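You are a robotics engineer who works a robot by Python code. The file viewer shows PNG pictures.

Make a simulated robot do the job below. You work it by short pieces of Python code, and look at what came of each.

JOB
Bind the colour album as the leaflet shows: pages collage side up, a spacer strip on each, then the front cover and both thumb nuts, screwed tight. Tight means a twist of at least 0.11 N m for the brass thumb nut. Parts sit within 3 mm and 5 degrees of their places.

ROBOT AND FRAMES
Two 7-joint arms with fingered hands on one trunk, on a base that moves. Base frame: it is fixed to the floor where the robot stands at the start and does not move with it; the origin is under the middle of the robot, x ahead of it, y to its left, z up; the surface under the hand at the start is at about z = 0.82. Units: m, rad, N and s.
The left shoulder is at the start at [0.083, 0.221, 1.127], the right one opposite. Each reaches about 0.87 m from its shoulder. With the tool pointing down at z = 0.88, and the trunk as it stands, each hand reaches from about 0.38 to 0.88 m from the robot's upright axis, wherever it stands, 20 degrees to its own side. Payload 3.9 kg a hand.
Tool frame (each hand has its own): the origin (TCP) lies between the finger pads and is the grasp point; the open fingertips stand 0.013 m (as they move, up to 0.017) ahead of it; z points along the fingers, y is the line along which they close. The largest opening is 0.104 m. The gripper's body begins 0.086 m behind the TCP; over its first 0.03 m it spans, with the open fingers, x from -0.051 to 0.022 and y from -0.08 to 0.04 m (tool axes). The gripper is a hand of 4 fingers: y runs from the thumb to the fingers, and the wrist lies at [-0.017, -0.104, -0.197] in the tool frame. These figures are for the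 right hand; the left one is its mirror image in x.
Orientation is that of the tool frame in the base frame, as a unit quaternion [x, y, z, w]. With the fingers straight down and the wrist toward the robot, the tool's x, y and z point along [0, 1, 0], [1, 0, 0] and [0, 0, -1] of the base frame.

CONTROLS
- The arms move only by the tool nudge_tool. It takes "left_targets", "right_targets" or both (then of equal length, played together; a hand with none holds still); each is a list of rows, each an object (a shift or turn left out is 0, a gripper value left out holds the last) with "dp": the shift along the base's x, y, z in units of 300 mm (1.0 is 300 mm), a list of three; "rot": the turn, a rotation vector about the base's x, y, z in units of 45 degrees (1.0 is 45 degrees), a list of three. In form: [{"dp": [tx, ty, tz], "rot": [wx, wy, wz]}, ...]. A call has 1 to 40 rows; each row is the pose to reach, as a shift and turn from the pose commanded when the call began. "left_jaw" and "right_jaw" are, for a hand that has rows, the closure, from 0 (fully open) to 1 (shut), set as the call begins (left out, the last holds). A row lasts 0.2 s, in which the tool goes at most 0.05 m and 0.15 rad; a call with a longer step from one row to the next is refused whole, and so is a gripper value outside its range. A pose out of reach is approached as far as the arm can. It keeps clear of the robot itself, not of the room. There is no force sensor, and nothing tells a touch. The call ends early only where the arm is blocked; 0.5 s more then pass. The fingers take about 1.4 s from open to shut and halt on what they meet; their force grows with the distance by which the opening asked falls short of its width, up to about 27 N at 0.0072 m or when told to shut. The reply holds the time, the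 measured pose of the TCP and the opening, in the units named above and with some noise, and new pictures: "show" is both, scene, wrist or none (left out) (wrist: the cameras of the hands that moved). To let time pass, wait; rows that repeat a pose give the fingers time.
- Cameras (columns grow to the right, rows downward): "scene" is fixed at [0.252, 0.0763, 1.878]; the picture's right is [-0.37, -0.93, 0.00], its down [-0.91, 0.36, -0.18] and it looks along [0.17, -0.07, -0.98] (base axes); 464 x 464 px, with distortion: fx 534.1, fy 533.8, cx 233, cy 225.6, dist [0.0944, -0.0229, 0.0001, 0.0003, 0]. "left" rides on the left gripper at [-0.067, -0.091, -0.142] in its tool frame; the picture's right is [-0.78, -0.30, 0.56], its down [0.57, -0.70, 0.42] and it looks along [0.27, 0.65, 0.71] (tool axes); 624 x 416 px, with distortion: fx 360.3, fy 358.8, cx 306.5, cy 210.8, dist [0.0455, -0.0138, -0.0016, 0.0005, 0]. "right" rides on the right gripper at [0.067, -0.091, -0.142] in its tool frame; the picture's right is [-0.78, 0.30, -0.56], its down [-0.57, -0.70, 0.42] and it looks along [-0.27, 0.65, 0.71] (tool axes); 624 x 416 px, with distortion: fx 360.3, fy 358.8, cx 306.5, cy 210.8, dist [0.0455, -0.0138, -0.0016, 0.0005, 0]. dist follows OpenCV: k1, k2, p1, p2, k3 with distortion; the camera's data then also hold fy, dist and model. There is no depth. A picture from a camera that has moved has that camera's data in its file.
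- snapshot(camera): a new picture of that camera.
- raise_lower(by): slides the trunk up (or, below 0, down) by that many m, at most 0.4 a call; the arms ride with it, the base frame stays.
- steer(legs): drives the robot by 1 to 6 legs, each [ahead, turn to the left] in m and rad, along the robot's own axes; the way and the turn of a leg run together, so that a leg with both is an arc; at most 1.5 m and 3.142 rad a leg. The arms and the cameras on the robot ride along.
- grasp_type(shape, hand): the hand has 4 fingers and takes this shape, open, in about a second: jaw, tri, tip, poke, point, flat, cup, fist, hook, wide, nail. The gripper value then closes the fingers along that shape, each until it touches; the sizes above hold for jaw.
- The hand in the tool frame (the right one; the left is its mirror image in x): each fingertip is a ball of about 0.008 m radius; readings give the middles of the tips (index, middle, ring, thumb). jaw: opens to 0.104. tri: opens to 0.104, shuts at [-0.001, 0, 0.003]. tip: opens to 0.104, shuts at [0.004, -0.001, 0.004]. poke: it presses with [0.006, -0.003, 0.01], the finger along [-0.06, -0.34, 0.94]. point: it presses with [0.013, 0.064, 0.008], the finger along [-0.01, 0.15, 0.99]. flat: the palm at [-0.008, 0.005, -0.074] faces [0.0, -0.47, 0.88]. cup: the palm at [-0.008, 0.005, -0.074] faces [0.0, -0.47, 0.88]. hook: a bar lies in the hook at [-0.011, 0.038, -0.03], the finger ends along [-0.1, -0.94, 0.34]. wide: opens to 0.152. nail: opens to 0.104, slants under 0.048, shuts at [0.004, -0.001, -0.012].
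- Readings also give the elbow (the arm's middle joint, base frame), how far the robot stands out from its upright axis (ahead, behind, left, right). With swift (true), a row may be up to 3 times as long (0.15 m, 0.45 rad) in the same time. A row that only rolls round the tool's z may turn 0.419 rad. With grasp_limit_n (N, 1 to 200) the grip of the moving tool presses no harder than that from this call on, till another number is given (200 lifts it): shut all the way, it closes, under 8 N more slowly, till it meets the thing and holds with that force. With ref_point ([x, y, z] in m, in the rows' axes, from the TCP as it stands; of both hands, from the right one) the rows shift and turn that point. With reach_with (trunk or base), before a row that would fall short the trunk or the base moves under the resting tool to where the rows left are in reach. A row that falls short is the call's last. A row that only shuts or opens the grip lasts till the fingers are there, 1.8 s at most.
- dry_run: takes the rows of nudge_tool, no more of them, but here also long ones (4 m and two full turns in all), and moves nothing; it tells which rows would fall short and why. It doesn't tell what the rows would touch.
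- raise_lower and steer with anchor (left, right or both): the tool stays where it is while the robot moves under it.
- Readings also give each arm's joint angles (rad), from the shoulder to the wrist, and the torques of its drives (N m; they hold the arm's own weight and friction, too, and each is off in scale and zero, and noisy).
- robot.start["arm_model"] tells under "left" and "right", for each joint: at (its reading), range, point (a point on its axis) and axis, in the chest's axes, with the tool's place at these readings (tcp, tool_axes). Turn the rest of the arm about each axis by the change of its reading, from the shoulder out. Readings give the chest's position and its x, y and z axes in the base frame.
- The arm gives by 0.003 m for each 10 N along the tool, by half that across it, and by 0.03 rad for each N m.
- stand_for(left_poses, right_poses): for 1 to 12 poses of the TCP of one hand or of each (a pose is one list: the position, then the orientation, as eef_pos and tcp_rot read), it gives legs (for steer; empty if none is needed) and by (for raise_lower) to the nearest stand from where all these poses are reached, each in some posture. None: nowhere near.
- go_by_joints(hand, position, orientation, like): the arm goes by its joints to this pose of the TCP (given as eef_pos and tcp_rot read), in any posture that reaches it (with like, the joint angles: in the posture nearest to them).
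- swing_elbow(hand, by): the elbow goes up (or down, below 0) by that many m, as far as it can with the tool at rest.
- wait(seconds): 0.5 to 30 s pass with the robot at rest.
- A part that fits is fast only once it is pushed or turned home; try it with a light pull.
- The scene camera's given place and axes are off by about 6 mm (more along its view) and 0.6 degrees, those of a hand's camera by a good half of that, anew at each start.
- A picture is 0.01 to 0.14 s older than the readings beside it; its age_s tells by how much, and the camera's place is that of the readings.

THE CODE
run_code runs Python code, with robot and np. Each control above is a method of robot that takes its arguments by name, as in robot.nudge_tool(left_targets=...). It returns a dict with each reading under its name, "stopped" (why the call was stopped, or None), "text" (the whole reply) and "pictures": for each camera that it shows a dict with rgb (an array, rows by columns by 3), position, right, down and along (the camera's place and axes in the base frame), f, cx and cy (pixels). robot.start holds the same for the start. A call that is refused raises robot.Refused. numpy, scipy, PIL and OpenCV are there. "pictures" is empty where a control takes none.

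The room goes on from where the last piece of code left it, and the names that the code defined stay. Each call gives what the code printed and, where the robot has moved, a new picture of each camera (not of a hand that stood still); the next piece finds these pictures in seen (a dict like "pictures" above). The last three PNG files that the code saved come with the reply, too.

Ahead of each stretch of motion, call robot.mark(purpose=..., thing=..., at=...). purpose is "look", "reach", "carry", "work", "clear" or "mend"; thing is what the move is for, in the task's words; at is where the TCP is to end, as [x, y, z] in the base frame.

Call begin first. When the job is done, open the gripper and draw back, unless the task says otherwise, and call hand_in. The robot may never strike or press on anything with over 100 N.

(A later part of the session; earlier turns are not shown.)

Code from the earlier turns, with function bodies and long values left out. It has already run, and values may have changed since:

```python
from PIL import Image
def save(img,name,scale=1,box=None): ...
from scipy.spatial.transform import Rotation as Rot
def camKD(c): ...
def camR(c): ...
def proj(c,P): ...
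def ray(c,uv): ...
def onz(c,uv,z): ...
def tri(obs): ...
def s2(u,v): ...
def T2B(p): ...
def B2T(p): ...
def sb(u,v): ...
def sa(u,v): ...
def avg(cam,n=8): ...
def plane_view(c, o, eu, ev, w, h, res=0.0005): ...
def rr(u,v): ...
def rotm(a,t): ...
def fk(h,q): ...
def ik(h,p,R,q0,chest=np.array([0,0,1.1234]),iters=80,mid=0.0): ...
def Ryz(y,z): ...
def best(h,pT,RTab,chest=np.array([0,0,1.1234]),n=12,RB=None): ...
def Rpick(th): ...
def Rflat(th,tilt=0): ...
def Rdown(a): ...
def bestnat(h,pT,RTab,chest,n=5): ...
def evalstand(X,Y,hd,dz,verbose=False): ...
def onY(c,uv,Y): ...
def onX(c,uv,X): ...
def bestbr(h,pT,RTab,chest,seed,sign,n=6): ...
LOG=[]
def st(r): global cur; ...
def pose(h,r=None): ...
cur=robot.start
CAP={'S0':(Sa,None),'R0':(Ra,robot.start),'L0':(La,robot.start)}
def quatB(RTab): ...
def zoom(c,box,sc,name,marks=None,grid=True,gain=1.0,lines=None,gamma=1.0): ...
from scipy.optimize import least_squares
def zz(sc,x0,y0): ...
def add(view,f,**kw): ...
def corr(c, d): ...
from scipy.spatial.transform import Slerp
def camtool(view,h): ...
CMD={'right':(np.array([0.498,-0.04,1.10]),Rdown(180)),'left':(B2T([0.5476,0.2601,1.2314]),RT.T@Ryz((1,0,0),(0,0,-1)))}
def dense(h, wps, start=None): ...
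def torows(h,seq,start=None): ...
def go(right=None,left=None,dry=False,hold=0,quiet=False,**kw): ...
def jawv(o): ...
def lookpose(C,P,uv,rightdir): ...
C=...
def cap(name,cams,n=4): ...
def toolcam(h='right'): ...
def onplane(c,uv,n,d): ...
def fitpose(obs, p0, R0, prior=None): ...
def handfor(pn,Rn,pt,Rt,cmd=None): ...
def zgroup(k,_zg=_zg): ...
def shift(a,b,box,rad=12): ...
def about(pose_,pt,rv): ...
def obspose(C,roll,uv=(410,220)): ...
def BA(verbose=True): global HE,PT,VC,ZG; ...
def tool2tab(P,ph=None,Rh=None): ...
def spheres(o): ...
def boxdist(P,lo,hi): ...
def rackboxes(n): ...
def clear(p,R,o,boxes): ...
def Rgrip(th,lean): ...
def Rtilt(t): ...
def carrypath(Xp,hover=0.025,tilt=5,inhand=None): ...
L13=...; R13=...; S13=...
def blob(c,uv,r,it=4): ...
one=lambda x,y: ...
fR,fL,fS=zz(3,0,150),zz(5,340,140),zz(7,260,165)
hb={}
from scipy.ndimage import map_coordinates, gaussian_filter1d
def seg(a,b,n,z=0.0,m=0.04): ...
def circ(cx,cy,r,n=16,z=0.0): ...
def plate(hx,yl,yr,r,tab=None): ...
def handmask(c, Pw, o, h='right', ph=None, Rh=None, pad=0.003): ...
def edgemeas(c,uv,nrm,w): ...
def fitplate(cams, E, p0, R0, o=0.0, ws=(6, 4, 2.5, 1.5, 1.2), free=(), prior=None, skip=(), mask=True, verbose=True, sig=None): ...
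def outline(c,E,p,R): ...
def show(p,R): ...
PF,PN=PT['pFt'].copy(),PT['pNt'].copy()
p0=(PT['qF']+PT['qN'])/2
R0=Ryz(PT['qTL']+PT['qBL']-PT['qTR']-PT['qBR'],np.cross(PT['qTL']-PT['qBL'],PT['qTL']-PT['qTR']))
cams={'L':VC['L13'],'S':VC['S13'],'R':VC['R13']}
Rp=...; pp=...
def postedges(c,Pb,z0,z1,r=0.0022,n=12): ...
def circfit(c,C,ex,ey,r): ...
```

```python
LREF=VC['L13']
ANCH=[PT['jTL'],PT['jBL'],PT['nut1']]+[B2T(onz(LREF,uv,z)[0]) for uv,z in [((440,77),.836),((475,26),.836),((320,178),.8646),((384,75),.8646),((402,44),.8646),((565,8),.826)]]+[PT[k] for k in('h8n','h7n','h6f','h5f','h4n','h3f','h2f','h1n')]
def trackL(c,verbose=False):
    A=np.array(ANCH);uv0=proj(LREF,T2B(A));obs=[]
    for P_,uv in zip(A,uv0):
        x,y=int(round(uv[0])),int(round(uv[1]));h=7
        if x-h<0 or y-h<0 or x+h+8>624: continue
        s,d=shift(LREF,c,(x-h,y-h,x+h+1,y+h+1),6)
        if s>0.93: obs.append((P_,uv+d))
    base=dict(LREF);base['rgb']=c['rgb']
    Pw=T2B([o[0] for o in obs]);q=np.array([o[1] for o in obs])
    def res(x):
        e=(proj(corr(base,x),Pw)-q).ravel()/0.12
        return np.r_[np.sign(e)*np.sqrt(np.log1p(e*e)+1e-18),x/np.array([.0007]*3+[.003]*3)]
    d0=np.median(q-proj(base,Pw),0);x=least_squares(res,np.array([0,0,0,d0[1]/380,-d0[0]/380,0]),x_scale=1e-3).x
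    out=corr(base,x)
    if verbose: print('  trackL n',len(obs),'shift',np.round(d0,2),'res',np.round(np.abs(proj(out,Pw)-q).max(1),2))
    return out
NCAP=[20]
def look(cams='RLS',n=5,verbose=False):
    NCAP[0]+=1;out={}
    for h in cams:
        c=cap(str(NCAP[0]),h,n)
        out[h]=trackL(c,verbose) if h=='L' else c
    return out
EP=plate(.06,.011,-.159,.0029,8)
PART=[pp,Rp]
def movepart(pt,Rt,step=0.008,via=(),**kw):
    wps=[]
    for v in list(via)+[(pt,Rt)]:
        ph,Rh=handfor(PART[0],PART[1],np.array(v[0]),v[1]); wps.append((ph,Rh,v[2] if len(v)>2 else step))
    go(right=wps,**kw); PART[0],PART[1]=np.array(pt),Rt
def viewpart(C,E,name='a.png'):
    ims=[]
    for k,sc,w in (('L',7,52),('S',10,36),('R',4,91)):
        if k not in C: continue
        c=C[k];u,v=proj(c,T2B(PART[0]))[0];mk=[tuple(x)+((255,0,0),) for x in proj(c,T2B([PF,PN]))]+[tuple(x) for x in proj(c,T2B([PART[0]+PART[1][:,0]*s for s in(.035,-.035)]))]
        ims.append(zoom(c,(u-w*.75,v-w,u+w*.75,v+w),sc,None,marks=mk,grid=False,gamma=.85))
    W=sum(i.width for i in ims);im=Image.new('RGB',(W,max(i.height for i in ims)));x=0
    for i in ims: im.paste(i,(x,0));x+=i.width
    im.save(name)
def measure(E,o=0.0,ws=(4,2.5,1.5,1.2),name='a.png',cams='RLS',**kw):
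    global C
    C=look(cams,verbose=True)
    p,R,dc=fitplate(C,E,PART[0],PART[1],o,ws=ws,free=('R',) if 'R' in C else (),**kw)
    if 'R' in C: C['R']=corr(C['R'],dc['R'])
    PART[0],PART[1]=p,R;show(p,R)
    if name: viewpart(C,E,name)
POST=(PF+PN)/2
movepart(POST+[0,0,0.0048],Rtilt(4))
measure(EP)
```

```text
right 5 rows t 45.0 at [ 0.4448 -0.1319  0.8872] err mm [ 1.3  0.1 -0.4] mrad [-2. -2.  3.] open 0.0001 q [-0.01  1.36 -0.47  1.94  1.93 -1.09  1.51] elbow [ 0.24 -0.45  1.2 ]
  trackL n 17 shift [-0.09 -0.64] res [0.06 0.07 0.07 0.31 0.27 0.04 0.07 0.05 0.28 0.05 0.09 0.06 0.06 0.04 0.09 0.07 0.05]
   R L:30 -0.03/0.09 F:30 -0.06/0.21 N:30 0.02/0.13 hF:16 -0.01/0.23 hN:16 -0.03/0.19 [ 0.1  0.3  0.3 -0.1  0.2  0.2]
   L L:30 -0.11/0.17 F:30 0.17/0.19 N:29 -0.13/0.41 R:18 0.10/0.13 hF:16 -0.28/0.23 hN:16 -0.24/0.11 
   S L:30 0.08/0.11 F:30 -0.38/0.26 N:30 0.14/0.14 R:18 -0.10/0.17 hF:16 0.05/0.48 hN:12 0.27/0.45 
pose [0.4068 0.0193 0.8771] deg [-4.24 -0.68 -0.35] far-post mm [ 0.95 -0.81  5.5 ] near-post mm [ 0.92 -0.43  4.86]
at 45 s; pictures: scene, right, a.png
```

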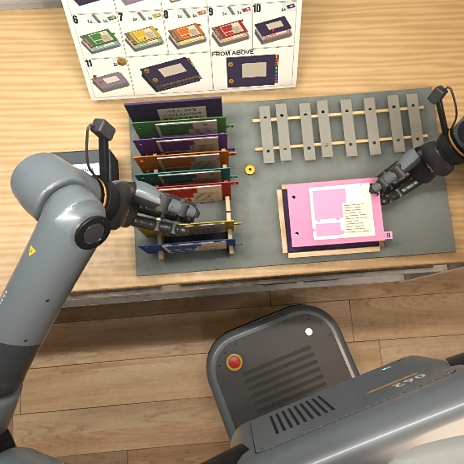

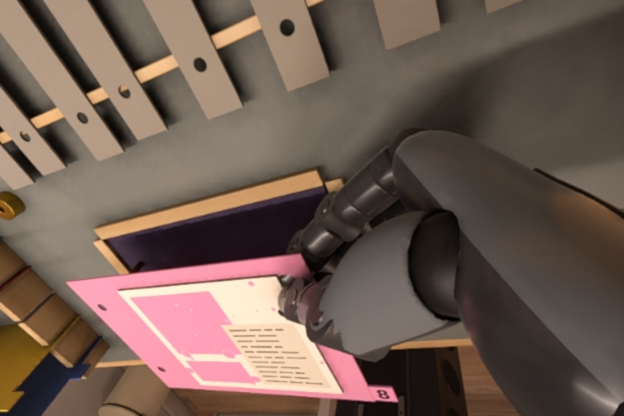

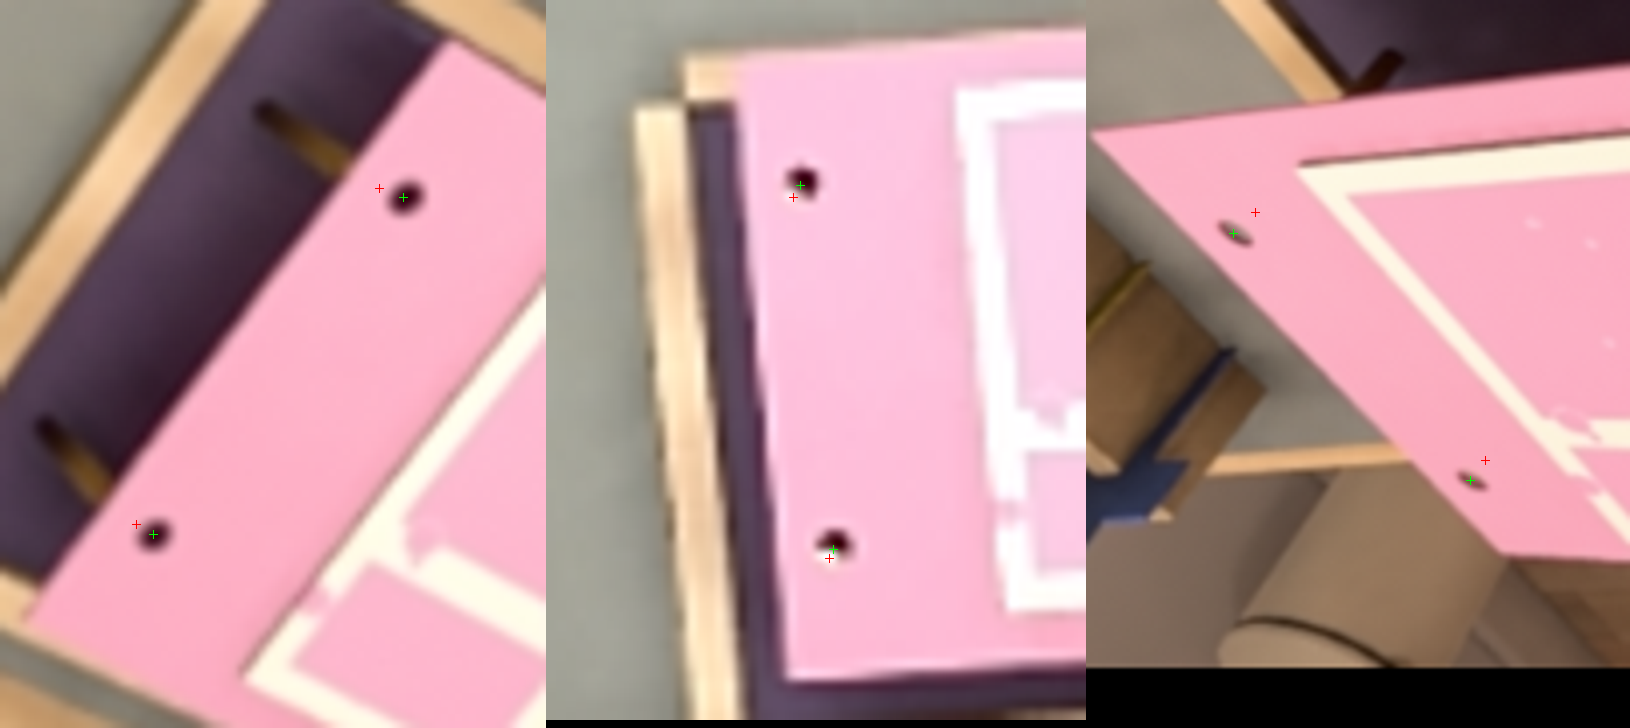

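```python
robot.mark(purpose='carry',thing='pink page',at=list(T2B((0.444,-0.131,0.87))))
movepart(POST+[0,0,0.003],Rtilt(4),step=0.003)
measure(EP,skip=(('S','hF','hN'),))
```

```text
right 3 rows t 45.8 at [ 0.4431 -0.1319  0.8844] err mm [-0.5 -0.7  0.1] mrad [-1. -1.  1.] open 0.0001 q [ 0.    1.34 -0.48  1.92  1.94 -1.11  1.5 ] elbow [ 0.24 -0.45  1.19]
  trackL n 17 shift [-0.11 -0.47] res [0.09 0.08 0.07 0.14 0.22 0.1  0.05 0.02 0.16 0.1  0.06 0.13 0.13 0.15 0.16 0.03 0.17]
   R L:30 -0.06/0.09 F:30 0.04/0.23 N:30 0.03/0.10 hF:16 0.18/0.33 hN:16 0.05/0.13 [-0.2  0.1 -0.2  0.1 -0.   0.4]
   L L:30 -0.13/0.16 F:30 0.12/0.17 N:25 -0.10/0.50 R:19 -0.01/0.18 hF:16 -0.14/0.34 hN:16 -0.08/0.34 
   S L:30 0.08/0.12 F:30 -0.42/0.29 N:30 0.02/0.16 R:16 -0.02/0.14 
pose [0.4072 0.0192 0.8747] deg [-3.91  0.11 -0.25] far-post mm [ 1.39 -0.91  2.64] near-post mm [ 1.36 -0.62  2.95]
at 46 s; pictures: scene, right, a.png
```

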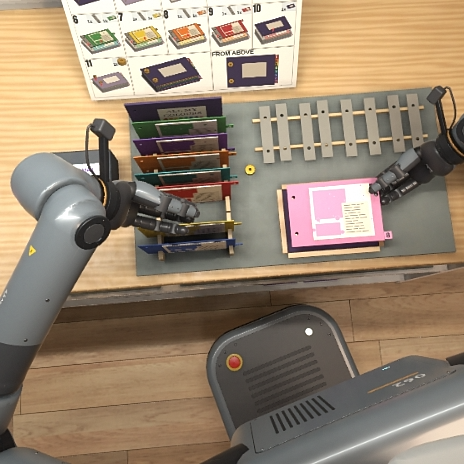

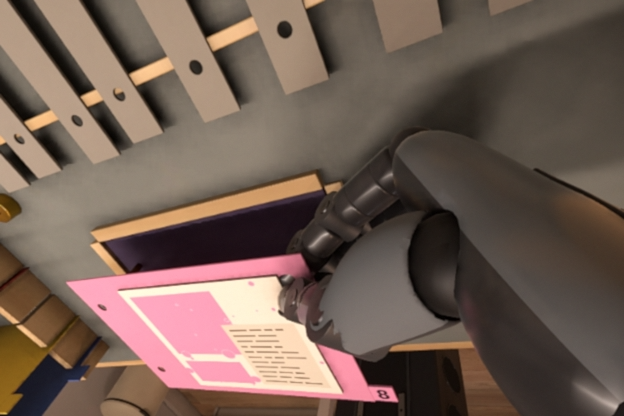

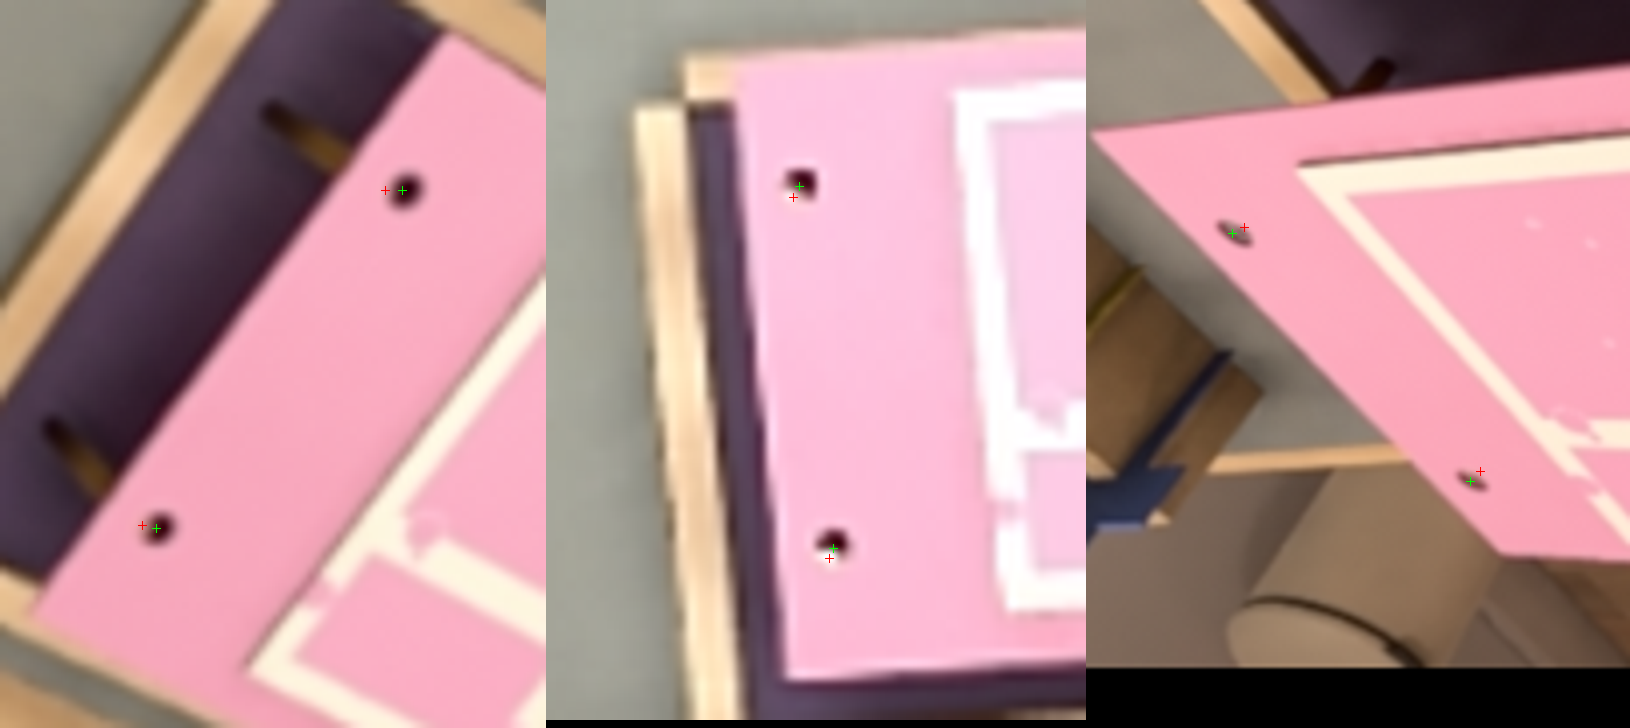

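```python
def shiftpart(d,step=0.003,**kw):
    p,R=CMD['right'];go(right=[(p+np.array(d),R,step)],**kw);PART[0]=PART[0]+np.array(d)
d=POST-PART[0];d[2]=0;print(d)
shiftpart(d)
measure(EP,skip=(('S','hF','hN'),))
```

```text
[-0.0014  0.0008  0.    ]
right 2 rows t 46.4 at [ 0.4426 -0.1295  0.8839] err mm [ 0.3  0.8 -0.4] mrad [-2. -2. -2.] open 0.0001 q [ 0.    1.34 -0.48  1.92  1.94 -1.1   1.51] elbow [ 0.24 -0.45  1.19]
  trackL n 17 shift [ 0.01 -0.51] res [0.07 0.08 0.07 0.09 0.16 0.05 0.02 0.07 0.1  0.07 0.19 0.12 0.1  0.05 0.16 0.04 0.02]
   R L:30 -0.07/0.09 F:30 0.08/0.23 N:30 0.05/0.11 R:2 -1.63/0.02 hF:16 0.13/0.32 hN:16 -0.01/0.13 [-0.3 -0.3 -0.2  0.7 -0.4  0.5]
   L L:30 -0.11/0.16 F:30 0.01/0.10 N:29 -0.15/0.45 R:19 0.03/0.14 hF:16 -0.03/0.35 hN:16 0.06/0.12 
   S L:30 0.07/0.14 F:30 -0.69/0.35 N:30 0.05/0.15 R:16 -0.07/0.12 
pose [0.4063 0.0204 0.8746] deg [-3.92  0.01 -0.31] far-post mm [0.53 0.3  2.58] near-post mm [0.5  0.66 2.78]
at 46 s; pictures: scene, a.png
```

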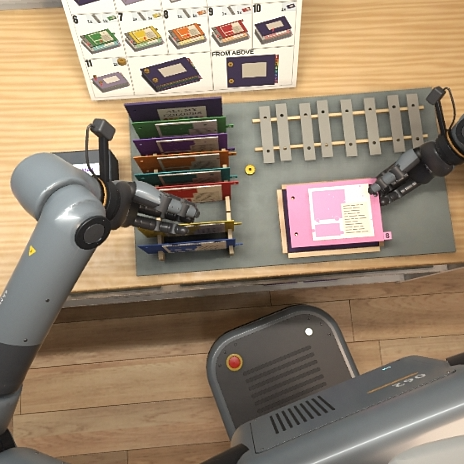

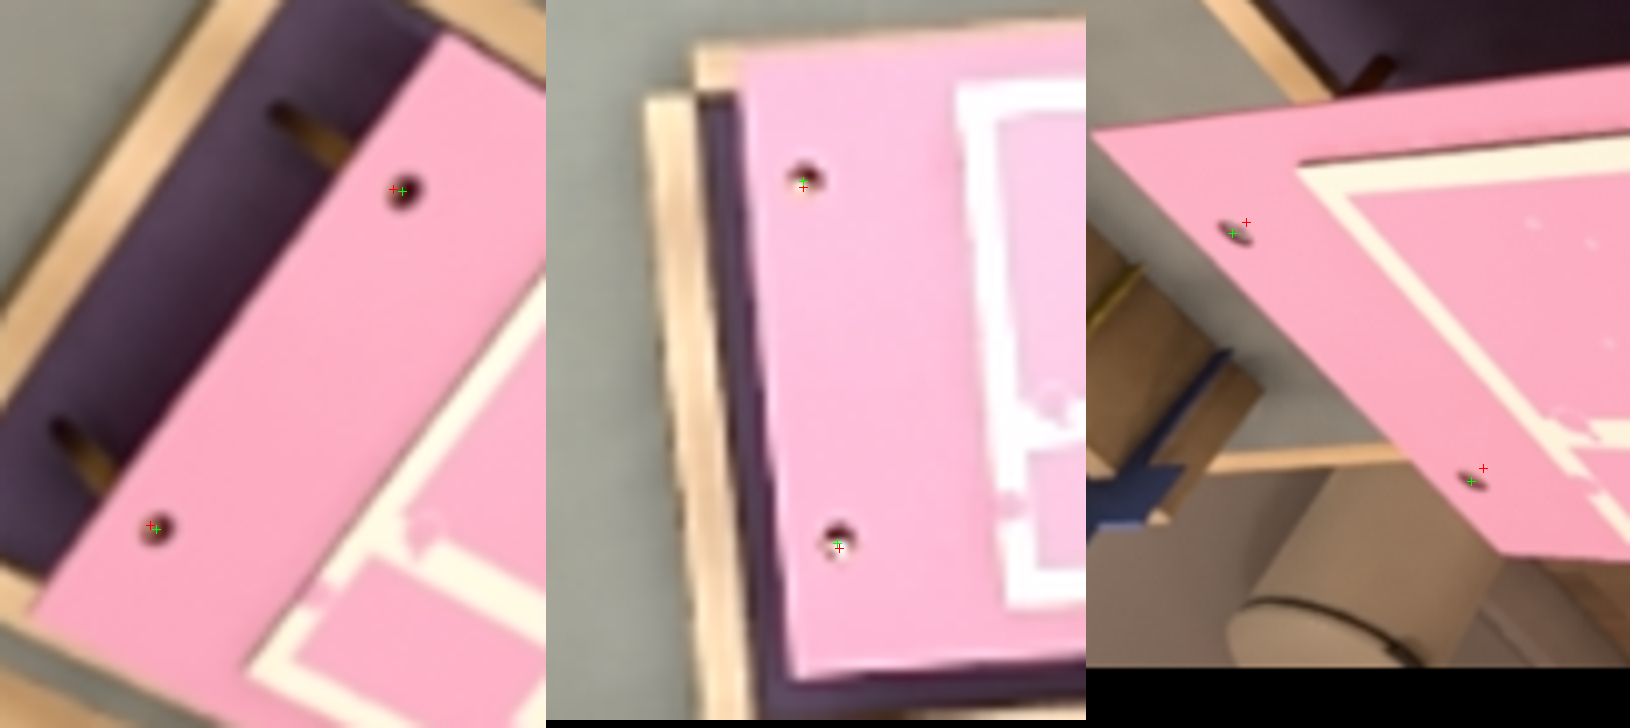

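```python
p,R=CMD['right'];d=np.array([-0.0005,-0.0003,0])
go(right=[(p+d,R,0.002),(p+d+[0,0,-0.007],R,0.003)]);PART[0]=PART[0]+d+[0,0,-0.007]
print(cur['right_joint torques'])
measure(EP,skip=(('S','hF','hN','F'),('L','hF','hN'),('R','hF','hN')),ws=(6,4,2.5,1.5,1.2))
```

```text
right 4 rows t 47.6 at [ 0.4412 -0.1313  0.8765] err mm [-0.5 -0.6 -0.8] mrad [-2. -2. -2.] open 0.0001 q [ 0.    1.33 -0.49  1.91  1.92 -1.1   1.5 ] elbow [ 0.24 -0.45  1.19]
[7.11, 14.78, 6.2, 0.73, 0.05, 0.2, -0.07]
  trackL n 17 shift [ 0.   -0.53] res [0.03 0.08 0.08 0.1  0.13 0.04 0.03 0.08 0.1  0.1  0.21 0.15 0.11 0.05 0.16 0.03 0.01]
   R L:30 0.01/0.25 F:30 0.02/0.27 N:30 -0.00/0.15 [-0.2  0.2 -0.2 -0.1 -0.3  0.7]
   L L:30 -0.05/0.06 F:30 -0.07/0.09 N:23 -0.20/0.45 R:19 -0.01/0.10 
   S L:30 -0.02/0.14 N:30 -0.00/0.15 R:16 -0.16/0.17 
pose [0.4065 0.0201 0.8673] deg [-3.7  -0.24 -0.85] far-post mm [ 0.65 -0.39 -4.58] near-post mm [ 0.63  0.62 -4.7 ]
at 48 s; pictures: scene, right, a.png
```

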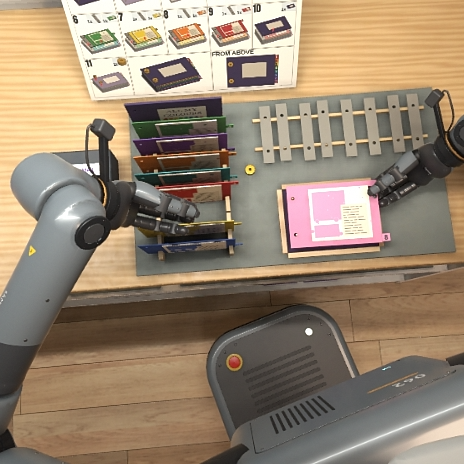

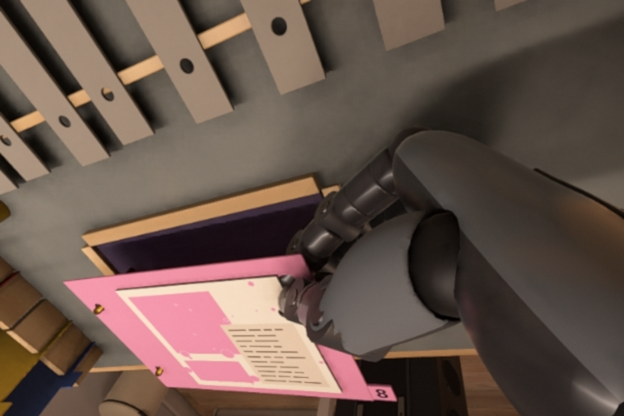

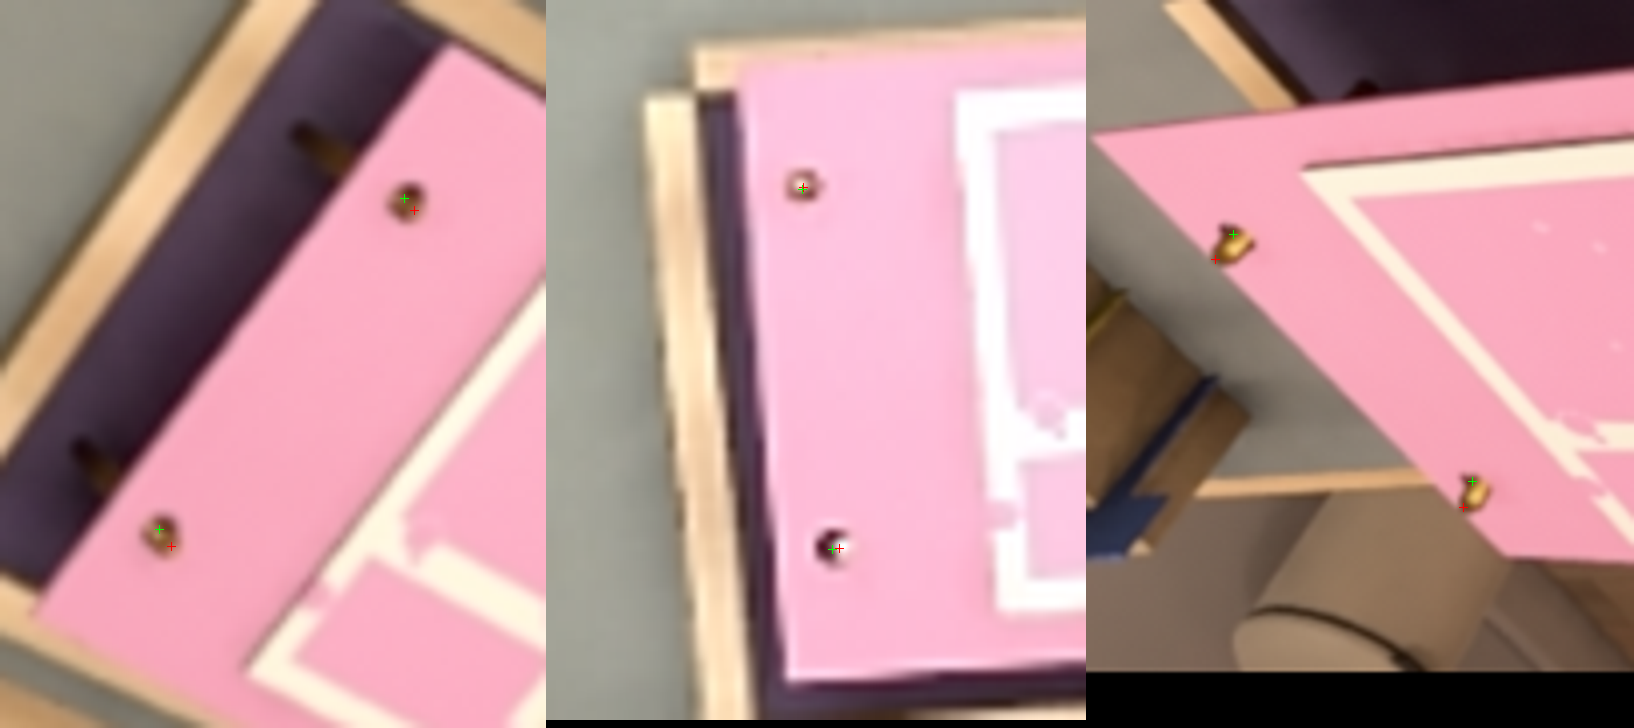

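```python
for L_ in LOG[-4:]: print(L_['right_joint torques'],L_['right_fingertips'])
JIG=[((0.30,-0.3,0.80),(0.68,0.34,0.8262)),((0.332,-0.1525,0.82),(0.48,0.045,0.8345))]
def stackboxes(ztop): return [((0.345,-0.140,0.82),(0.467,0.032,ztop))]
p,R=CMD['right'];print(clear(p,R,-0.003,JIG),clear(p,R,0.012,JIG))
for t,z in((8,0.85),(10,0.845),(12,0.838),(13,0.836),(14,0.836)):
    ph,Rh=handfor(PART[0],PART[1],np.r_[POST[:2],z],Rtilt(t));print(t,z,ph,clear(ph,Rh,-0.003,JIG),clear(ph,Rh,0.012,JIG))
zoom(C['R'],(50,240,220,400),6,'a.png',gamma=1.0)
zoom(CAP['R23'][0],(50,240,220,400),6,'b.png',gamma=1.0)
```

```text
[7.08, 15.09, 6.02, 0.87, 0.02, 0.19, -0.04] [[0.0071, 0.0065, 0.0037], [-0.0115, 0.0047, 0.0048], [-0.0289, -0.0007, -0.0009], [-0.0001, -0.0055, 0.0022]]
[6.91, 14.95, 5.77, 0.86, -0.01, 0.13, -0.02] [[0.0071, 0.0065, 0.0037], [-0.0115, 0.0047, 0.0048], [-0.0289, -0.0007, -0.0009], [-0.0001, -0.0055, 0.0022]]
[6.84, 14.6, 5.92, 1.14, 0.04, 0.23, -0.04] [[0.0071, 0.0065, 0.0037], [-0.0115, 0.0047, 0.0048], [-0.0289, -0.0007, -0.0009], [-0.0001, -0.0055, 0.0022]]
[7.11, 14.78, 6.2, 0.73, 0.05, 0.2, -0.07] [[0.0071, 0.0065, 0.0037], [-0.0115, 0.0047, 0.0048], [-0.0284, -0.0006, 0.0002], [-0.0001, -0.0055, 0.0022]]
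(np.float64(0.012482505333445299), np.str_('m')) (np.float64(0.007454055873549803), np.str_('m'))
8 0.85 [ 0.4434 -0.1291  0.8711] (np.float64(0.008680170796162304), np.str_('m')) (np.float64(0.0035431604944921816), np.str_('m'))
10 0.845 [ 0.4434 -0.1283  0.8713] (np.float64(0.009783402146830992), np.str_('m')) (np.float64(0.004628984291553114), np.str_('m'))
12 0.838 [ 0.4434 -0.1273  0.8694] (np.float64(0.0088939389553323), np.str_('m')) (np.float64(0.0037068706823495945), np.str_('m'))
13 0.836 [ 0.4434 -0.1267  0.87  ] (np.float64(0.009886805047527578), np.str_('m')) (np.float64(0.0047104794221537235), np.str_('m'))
14 0.836 [ 0.4434 -0.1261  0.8725] (np.float64(0.012844972131939348), np.str_('m')) (np.float64(0.007699305224259181), np.str_('m'))
at 48 s; pictures: a.png, b.png
```

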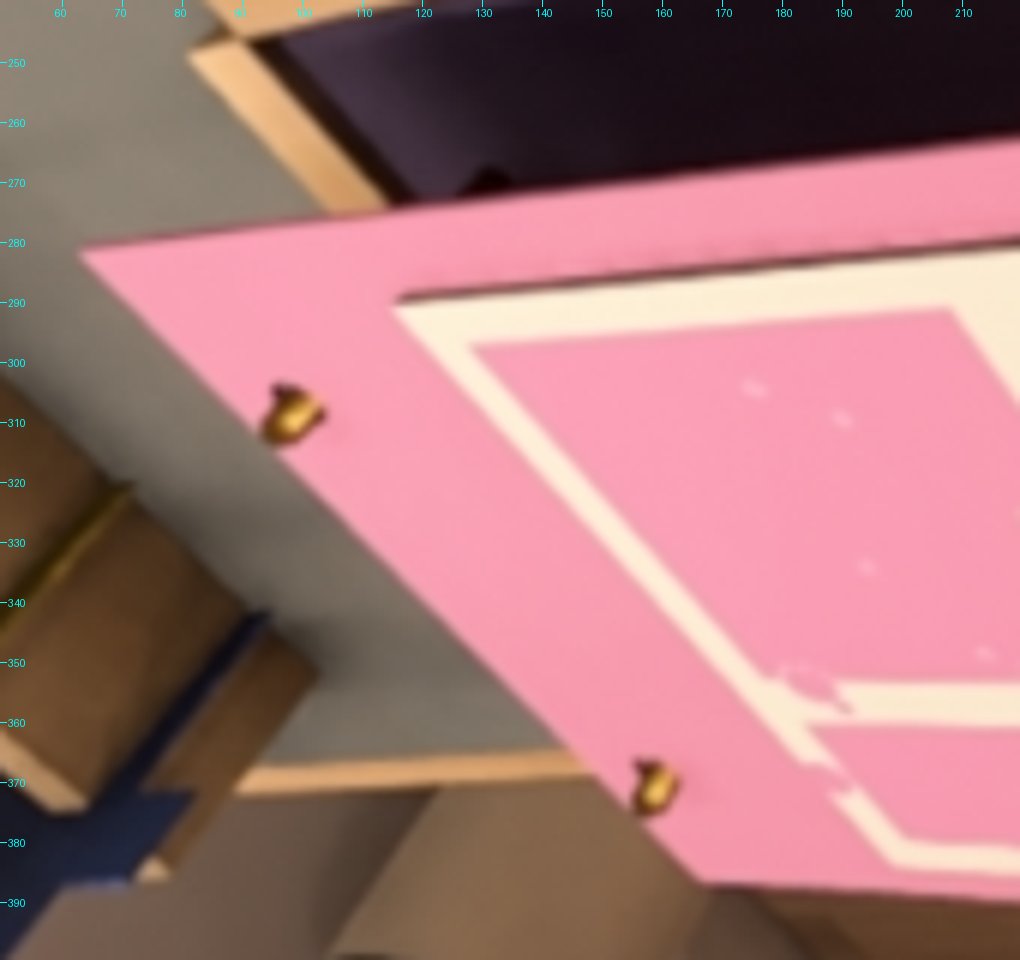

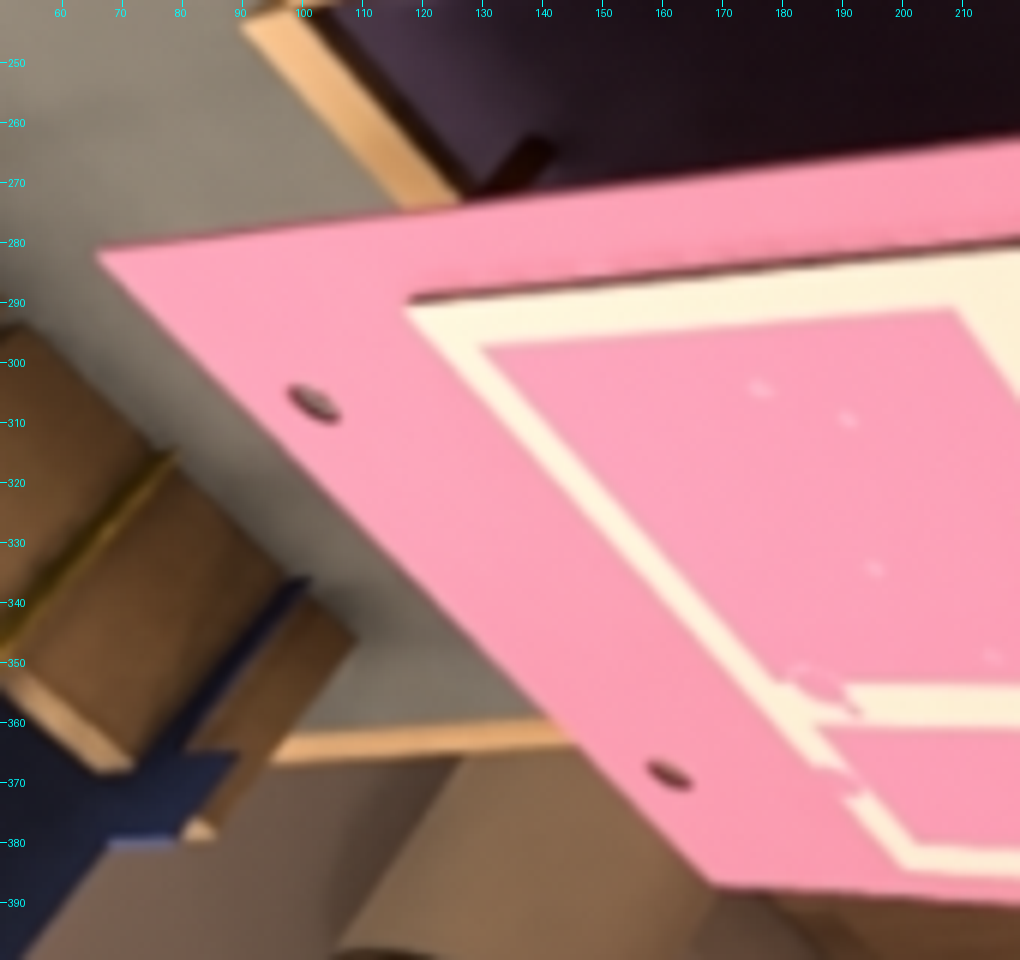

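```python
Ry_=Rot.from_euler('z',-0.5,degrees=True).as_matrix()
movepart(np.r_[POST[:2],0.838],Ry_@Rtilt(12),step=0.005,via=[(np.r_[POST[:2],0.858],Ry_@Rtilt(6))])
print(cur['right_joint torques'],cur['right_fingertips'])
SK=(('S','hF','hN','F'),('L','hF','hN'),('R','hF','hN'))
measure(EP,skip=SK,ws=(8,6,4,2.5,1.5,1.2))
```

```text
right 8 rows t 49.7 at [ 0.4413 -0.1272  0.8697] err mm [-0.8  0.4  0.3] mrad [-1.  4.  9.] open 0.0001 q [ 0.08  1.34 -0.56  1.96  1.78 -1.13  1.68] elbow [ 0.25 -0.45  1.19]
[7.48, 14.36, 5.55, 0.83, -0.21, 0.24, -0.03] [[0.0067, 0.0055, 0.0047], [-0.0115, 0.0047, 0.0048], [-0.0287, 0.0003, -0.0001], [-0.0001, -0.0055, 0.0022]]
  trackL n 17 shift [-0.07 -0.58] res [0.05 0.03 0.05 0.16 0.22 0.03 0.02 0.09 0.13 0.12 0.19 0.17 0.12 0.02 0.15 0.09 0.03]
   R L:29 -0.01/0.65 F:30 -0.03/0.21 N:30 -0.07/0.38 [0.4 0.4 0.5 0.2 0.9 0.2]
   L L:30 -0.06/0.07 F:30 -0.01/0.06 N:26 0.04/0.34 R:18 -0.03/0.13 
   S L:30 0.06/0.09 N:30 -0.14/0.12 R:17 0.02/0.16 
pose [0.405  0.0212 0.8463] deg [-9.37  0.91 -0.41] far-post mm [ -0.8    0.99 -26.32] near-post mm [ -0.82   1.57 -25.05]
at 50 s; pictures: scene, right, a.png
```

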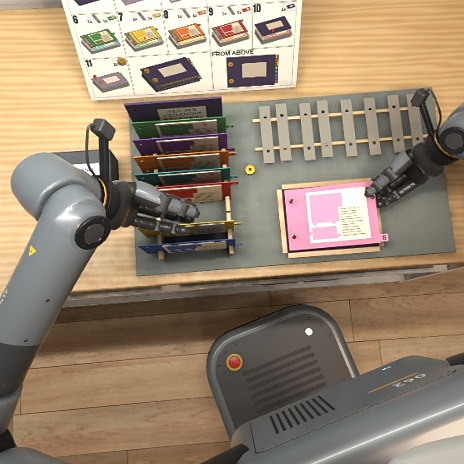

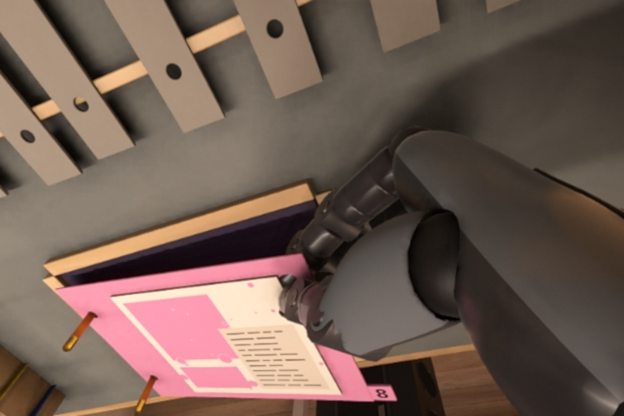

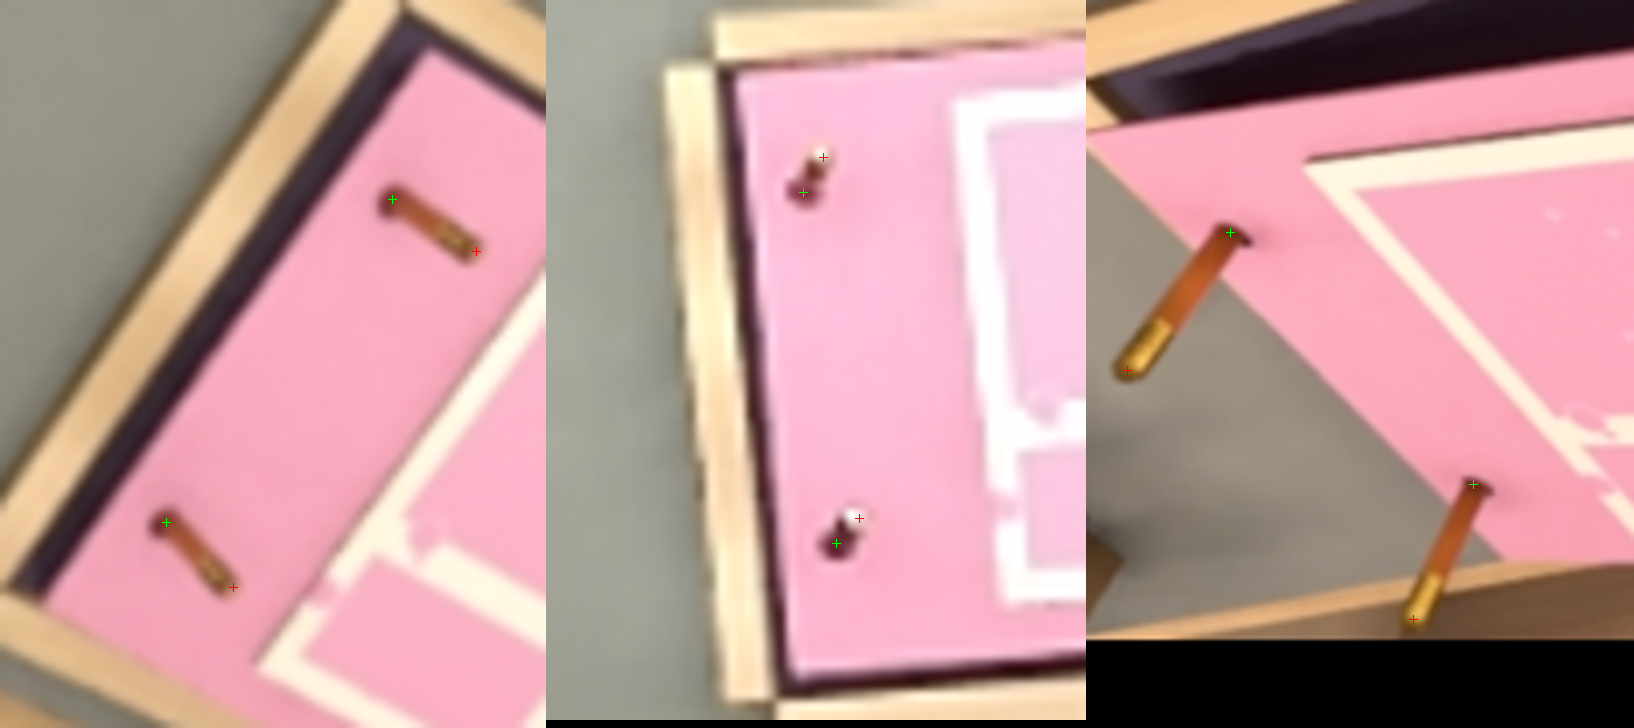

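```python
def releasepath(zstack,o=0.013,pitch=14,verbose=True,extra=()):
    p,R=CMD['right'];boxes=JIG+stackboxes(zstack)+list(extra)
    R2=Rtilt(pitch)@R;p2=p+[0,-0.004,0]
    while min(clear(p2+[0,dy,-0.001],R2,o,boxes)[0] for dy in(0,-0.01,-0.02,-0.03))>0.004: p2=p2+[0,0,-0.001]
    if verbose: print('lay-down z',p[2],'->',p2[2],'mid clearance',clear((p+p2)/2,Rtilt(pitch/2)@R,o,boxes))
    return [(p2,R2,0.012),(p2+[0,-0.024,0],R2,0.008),(p2+[0.0,-0.045,0.012],R2,0.02)]
wp=releasepath(0.833)
robot.mark(purpose='clear',thing='pink page',at=list(T2B(wp[-1][0])))
go(right=[(CMD['right'][0],None,0.02)],right_jaw=jawv(0.013),quiet=True)
go(right=wp)
PART[0],PART[1]=np.r_[POST[:2],0.8346],np.eye(3)
measure(EP,o=0.013,skip=SK,ws=(6,4,2.5,1.5,1.2))
```

```text
lay-down z 0.8694235568617513 -> 0.8634235568617513 mid clearance (np.float64(0.004270329872858976), np.str_('m'))
right 10 rows t 53.5 at [ 0.4434 -0.1772  0.8768] err mm [ 1.3 -0.6  1.4] mrad [1. 2. 2.] open 0.0119 q [ 0.1   1.47 -0.59  2.04  1.67 -1.21  1.84] elbow [ 0.26 -0.45  1.23]
  trackL n 15 shift [-0.05 -0.59] res [0.05 0.13 0.2  0.05 0.01 0.02 0.35 0.02 0.06 0.08 0.07 0.05 0.1  0.03 0.03]
   R L:5 -0.07/0.06 F:23 -0.01/0.09 N:16 0.01/0.16 R:17 -0.02/0.13 [-0.   0.2  0.2 -0.3  0.2 -0.7]
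   L L:30 -0.03/0.07 F:30 -0.03/0.09 N:30 -0.11/0.07 R:25 0.05/0.11 
   S L:30 0.08/0.08 N:30 0.15/0.10 R:25 -0.05/0.09 
pose [0.4058 0.0208 0.8341] deg [0.4  0.38 0.24] far-post mm [ -0.07   1.01 -38.17] near-post mm [ -0.1    0.7  -37.51]
at 53 s; pictures: scene, right, a.png
```

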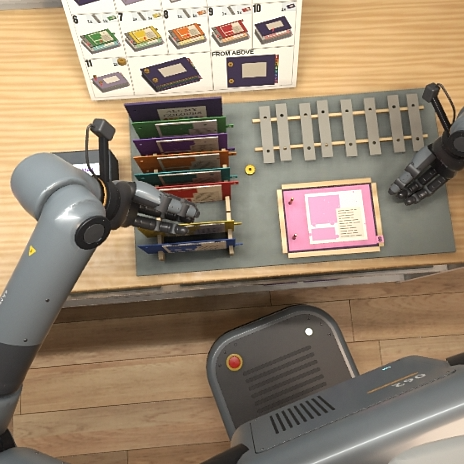

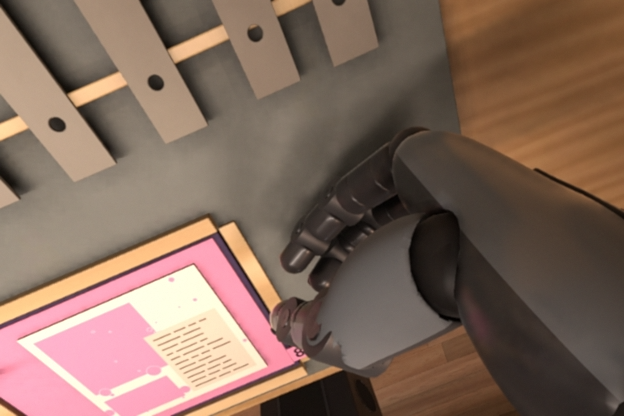

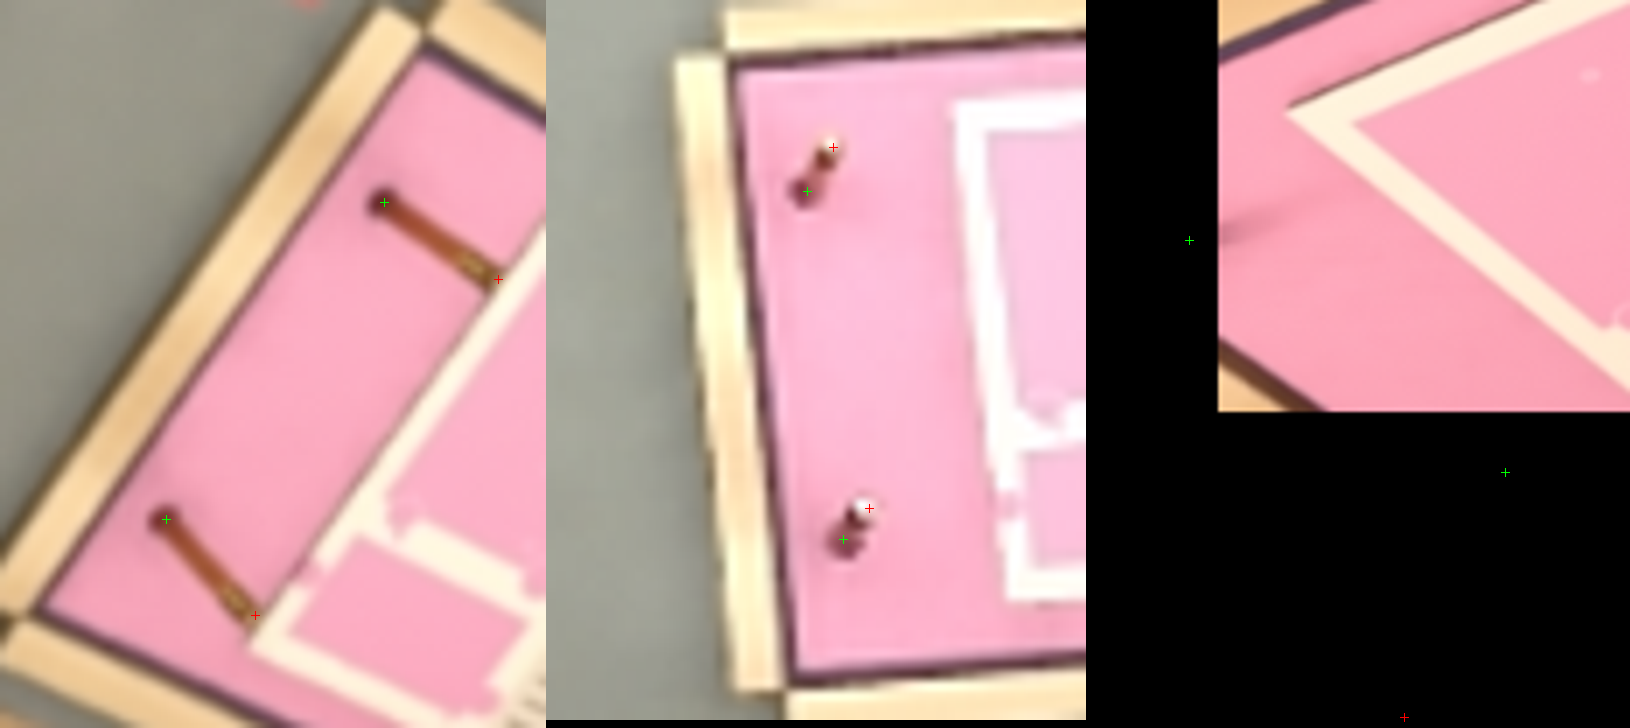

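```python
SP={i:((PT[f'h{i}f']+PT[f'h{i}n'])/2) for i in range(1,9)}
print(SP)
def tospacer(i,dy=0.0,z=0.885):
    p,R=CMD['right'];t=np.array([SP[i][0]-0.001,SP[i][1]+dy,z])
    mid=Slerp([0,1],Rot.from_matrix([R,Rdown(90)]))(0.5).as_matrix()
    return [((p+t)/2*[1,1,0]+[0,0,0.925],mid,0.035,2),(t,Rdown(90),0.035)]
wp=tospacer(8);print(wp[0][1],Rot.from_matrix(Rdown(90)@CMD['right'][1].T).magnitude())
seq=dense('right',wp);print(min(clear(p,R,0.013,JIG+[((0.52,-0.26,0.82),(0.65,0.07,0.84))])[0] for p,R in seq),min((p+R@[.067,-.091,-.142])[2] for p,R in seq))
r=go(right=wp,dry=True)
if 'every row is in reach' in r['text']:
    robot.mark(purpose='reach',thing='spacer strip',at=list(T2B((SP[8][0],SP[8][1],0.843))))
    go(right=wp)
    r=st(robot.grasp_type(shape='tri',hand='right'));print(r['text'])
    C=look('RLS')
    zoom(C['R'],(0,100,420,416),3,'a.png',gamma=0.75)
```

```text
{1: array([0.5846, 0.0552, 0.839 ]), 2: array([0.5868, 0.0213, 0.839 ]), 3: array([ 0.584 , -0.0265,  0.839 ]), 4: array([ 0.5874, -0.0619,  0.839 ]), 5: array([ 0.585, -0.11 ,  0.839]), 6: array([ 0.5847, -0.1568,  0.839 ]), 7: array([ 0.5858, -0.2044,  0.839 ]), 8: array([ 0.5852, -0.2424,  0.839 ])}
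[[-0.2081  0.7814 -0.5884]
 [ 0.9237  0.3548  0.1446]
 [ 0.3218 -0.5134 -0.7956]] 2.7811621742825103
0.025456887801944057 1.018320401729679
23 rows: every row is in reach
right fingertips at the last pose, as now bent (base frame): [[0.484, -0.387, 0.881], [0.502, -0.392, 0.881], [0.521, -0.398, 0.885], [0.483, -0.418, 0.882]]
right 23 rows t 58.3 at [ 0.5831 -0.2423  0.8843] err mm [-1.1  0.1 -0.7] mrad [2. 0. 3.] open 0.0119 q [ 0.17  1.23 -0.33  1.59  1.85 -1.18 -1.27] elbow [ 0.27 -0.43  1.17]
t: 59.2
left_eef_pos: [0.4297, 0.0826, 1.0756]
left_tcp_rot: [0.296, 0.769, -0.557, -0.105]
left_opening: 0.0059
left_shape: jaw
left_fingertips: [[-0.008, 0.0094, 0.004], [0.0115, 0.0109, 0.0037], [0.0305, 0.0109, 0.001], [0.0002, -0.01, 0.0029]]
left_joint angles: [0.52, 1.0, -0.407, 2.173, 1.726, -1.595, 1.941]
left_joint torques: [14.26, 7.38, 11.84, 2.92, -0.42, 0.39, -0.11]
left_elbow: [0.2179, 0.4458, 1.1506]
right_eef_pos: [0.486, -0.4029, 0.8844]
right_tcp_rot: [0.148, 0.989, 0.0, -0.002]
right_opening: 0.0972
right_shape: tri
right_fingertips: [[0.0123, 0.0588, 0.003], [-0.0105, 0.0586, 0.004], [-0.03, -0.007, -0.0515], [0.0006, -0.0577, 0.0019]]
right_joint angles: [0.173, 1.23, -0.332, 1.592, 1.854, -1.176, -1.262]
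right_joint torques: [9.18, 18.14, 6.75, 0.7, 0.02, 0.28, -0.05]
right_elbow: [0.1307, -0.4898, 1.174]
trunk travel left (down, up): [-0.725, 0.215]
robot x, y, heading: [0.0017, -0.0024, -0.002]
stands out: [0.548, 0.235, 0.525, 0.557]
chest position: [-0.0003, -0.001, 1.2731]
chest axes: [[1.0, 0.0, -0.0001], [0.0, 1.0, 0.0001], [0.0001, -0.0001, 1.0]]
at 60 s; pictures: scene, right, a.png
```

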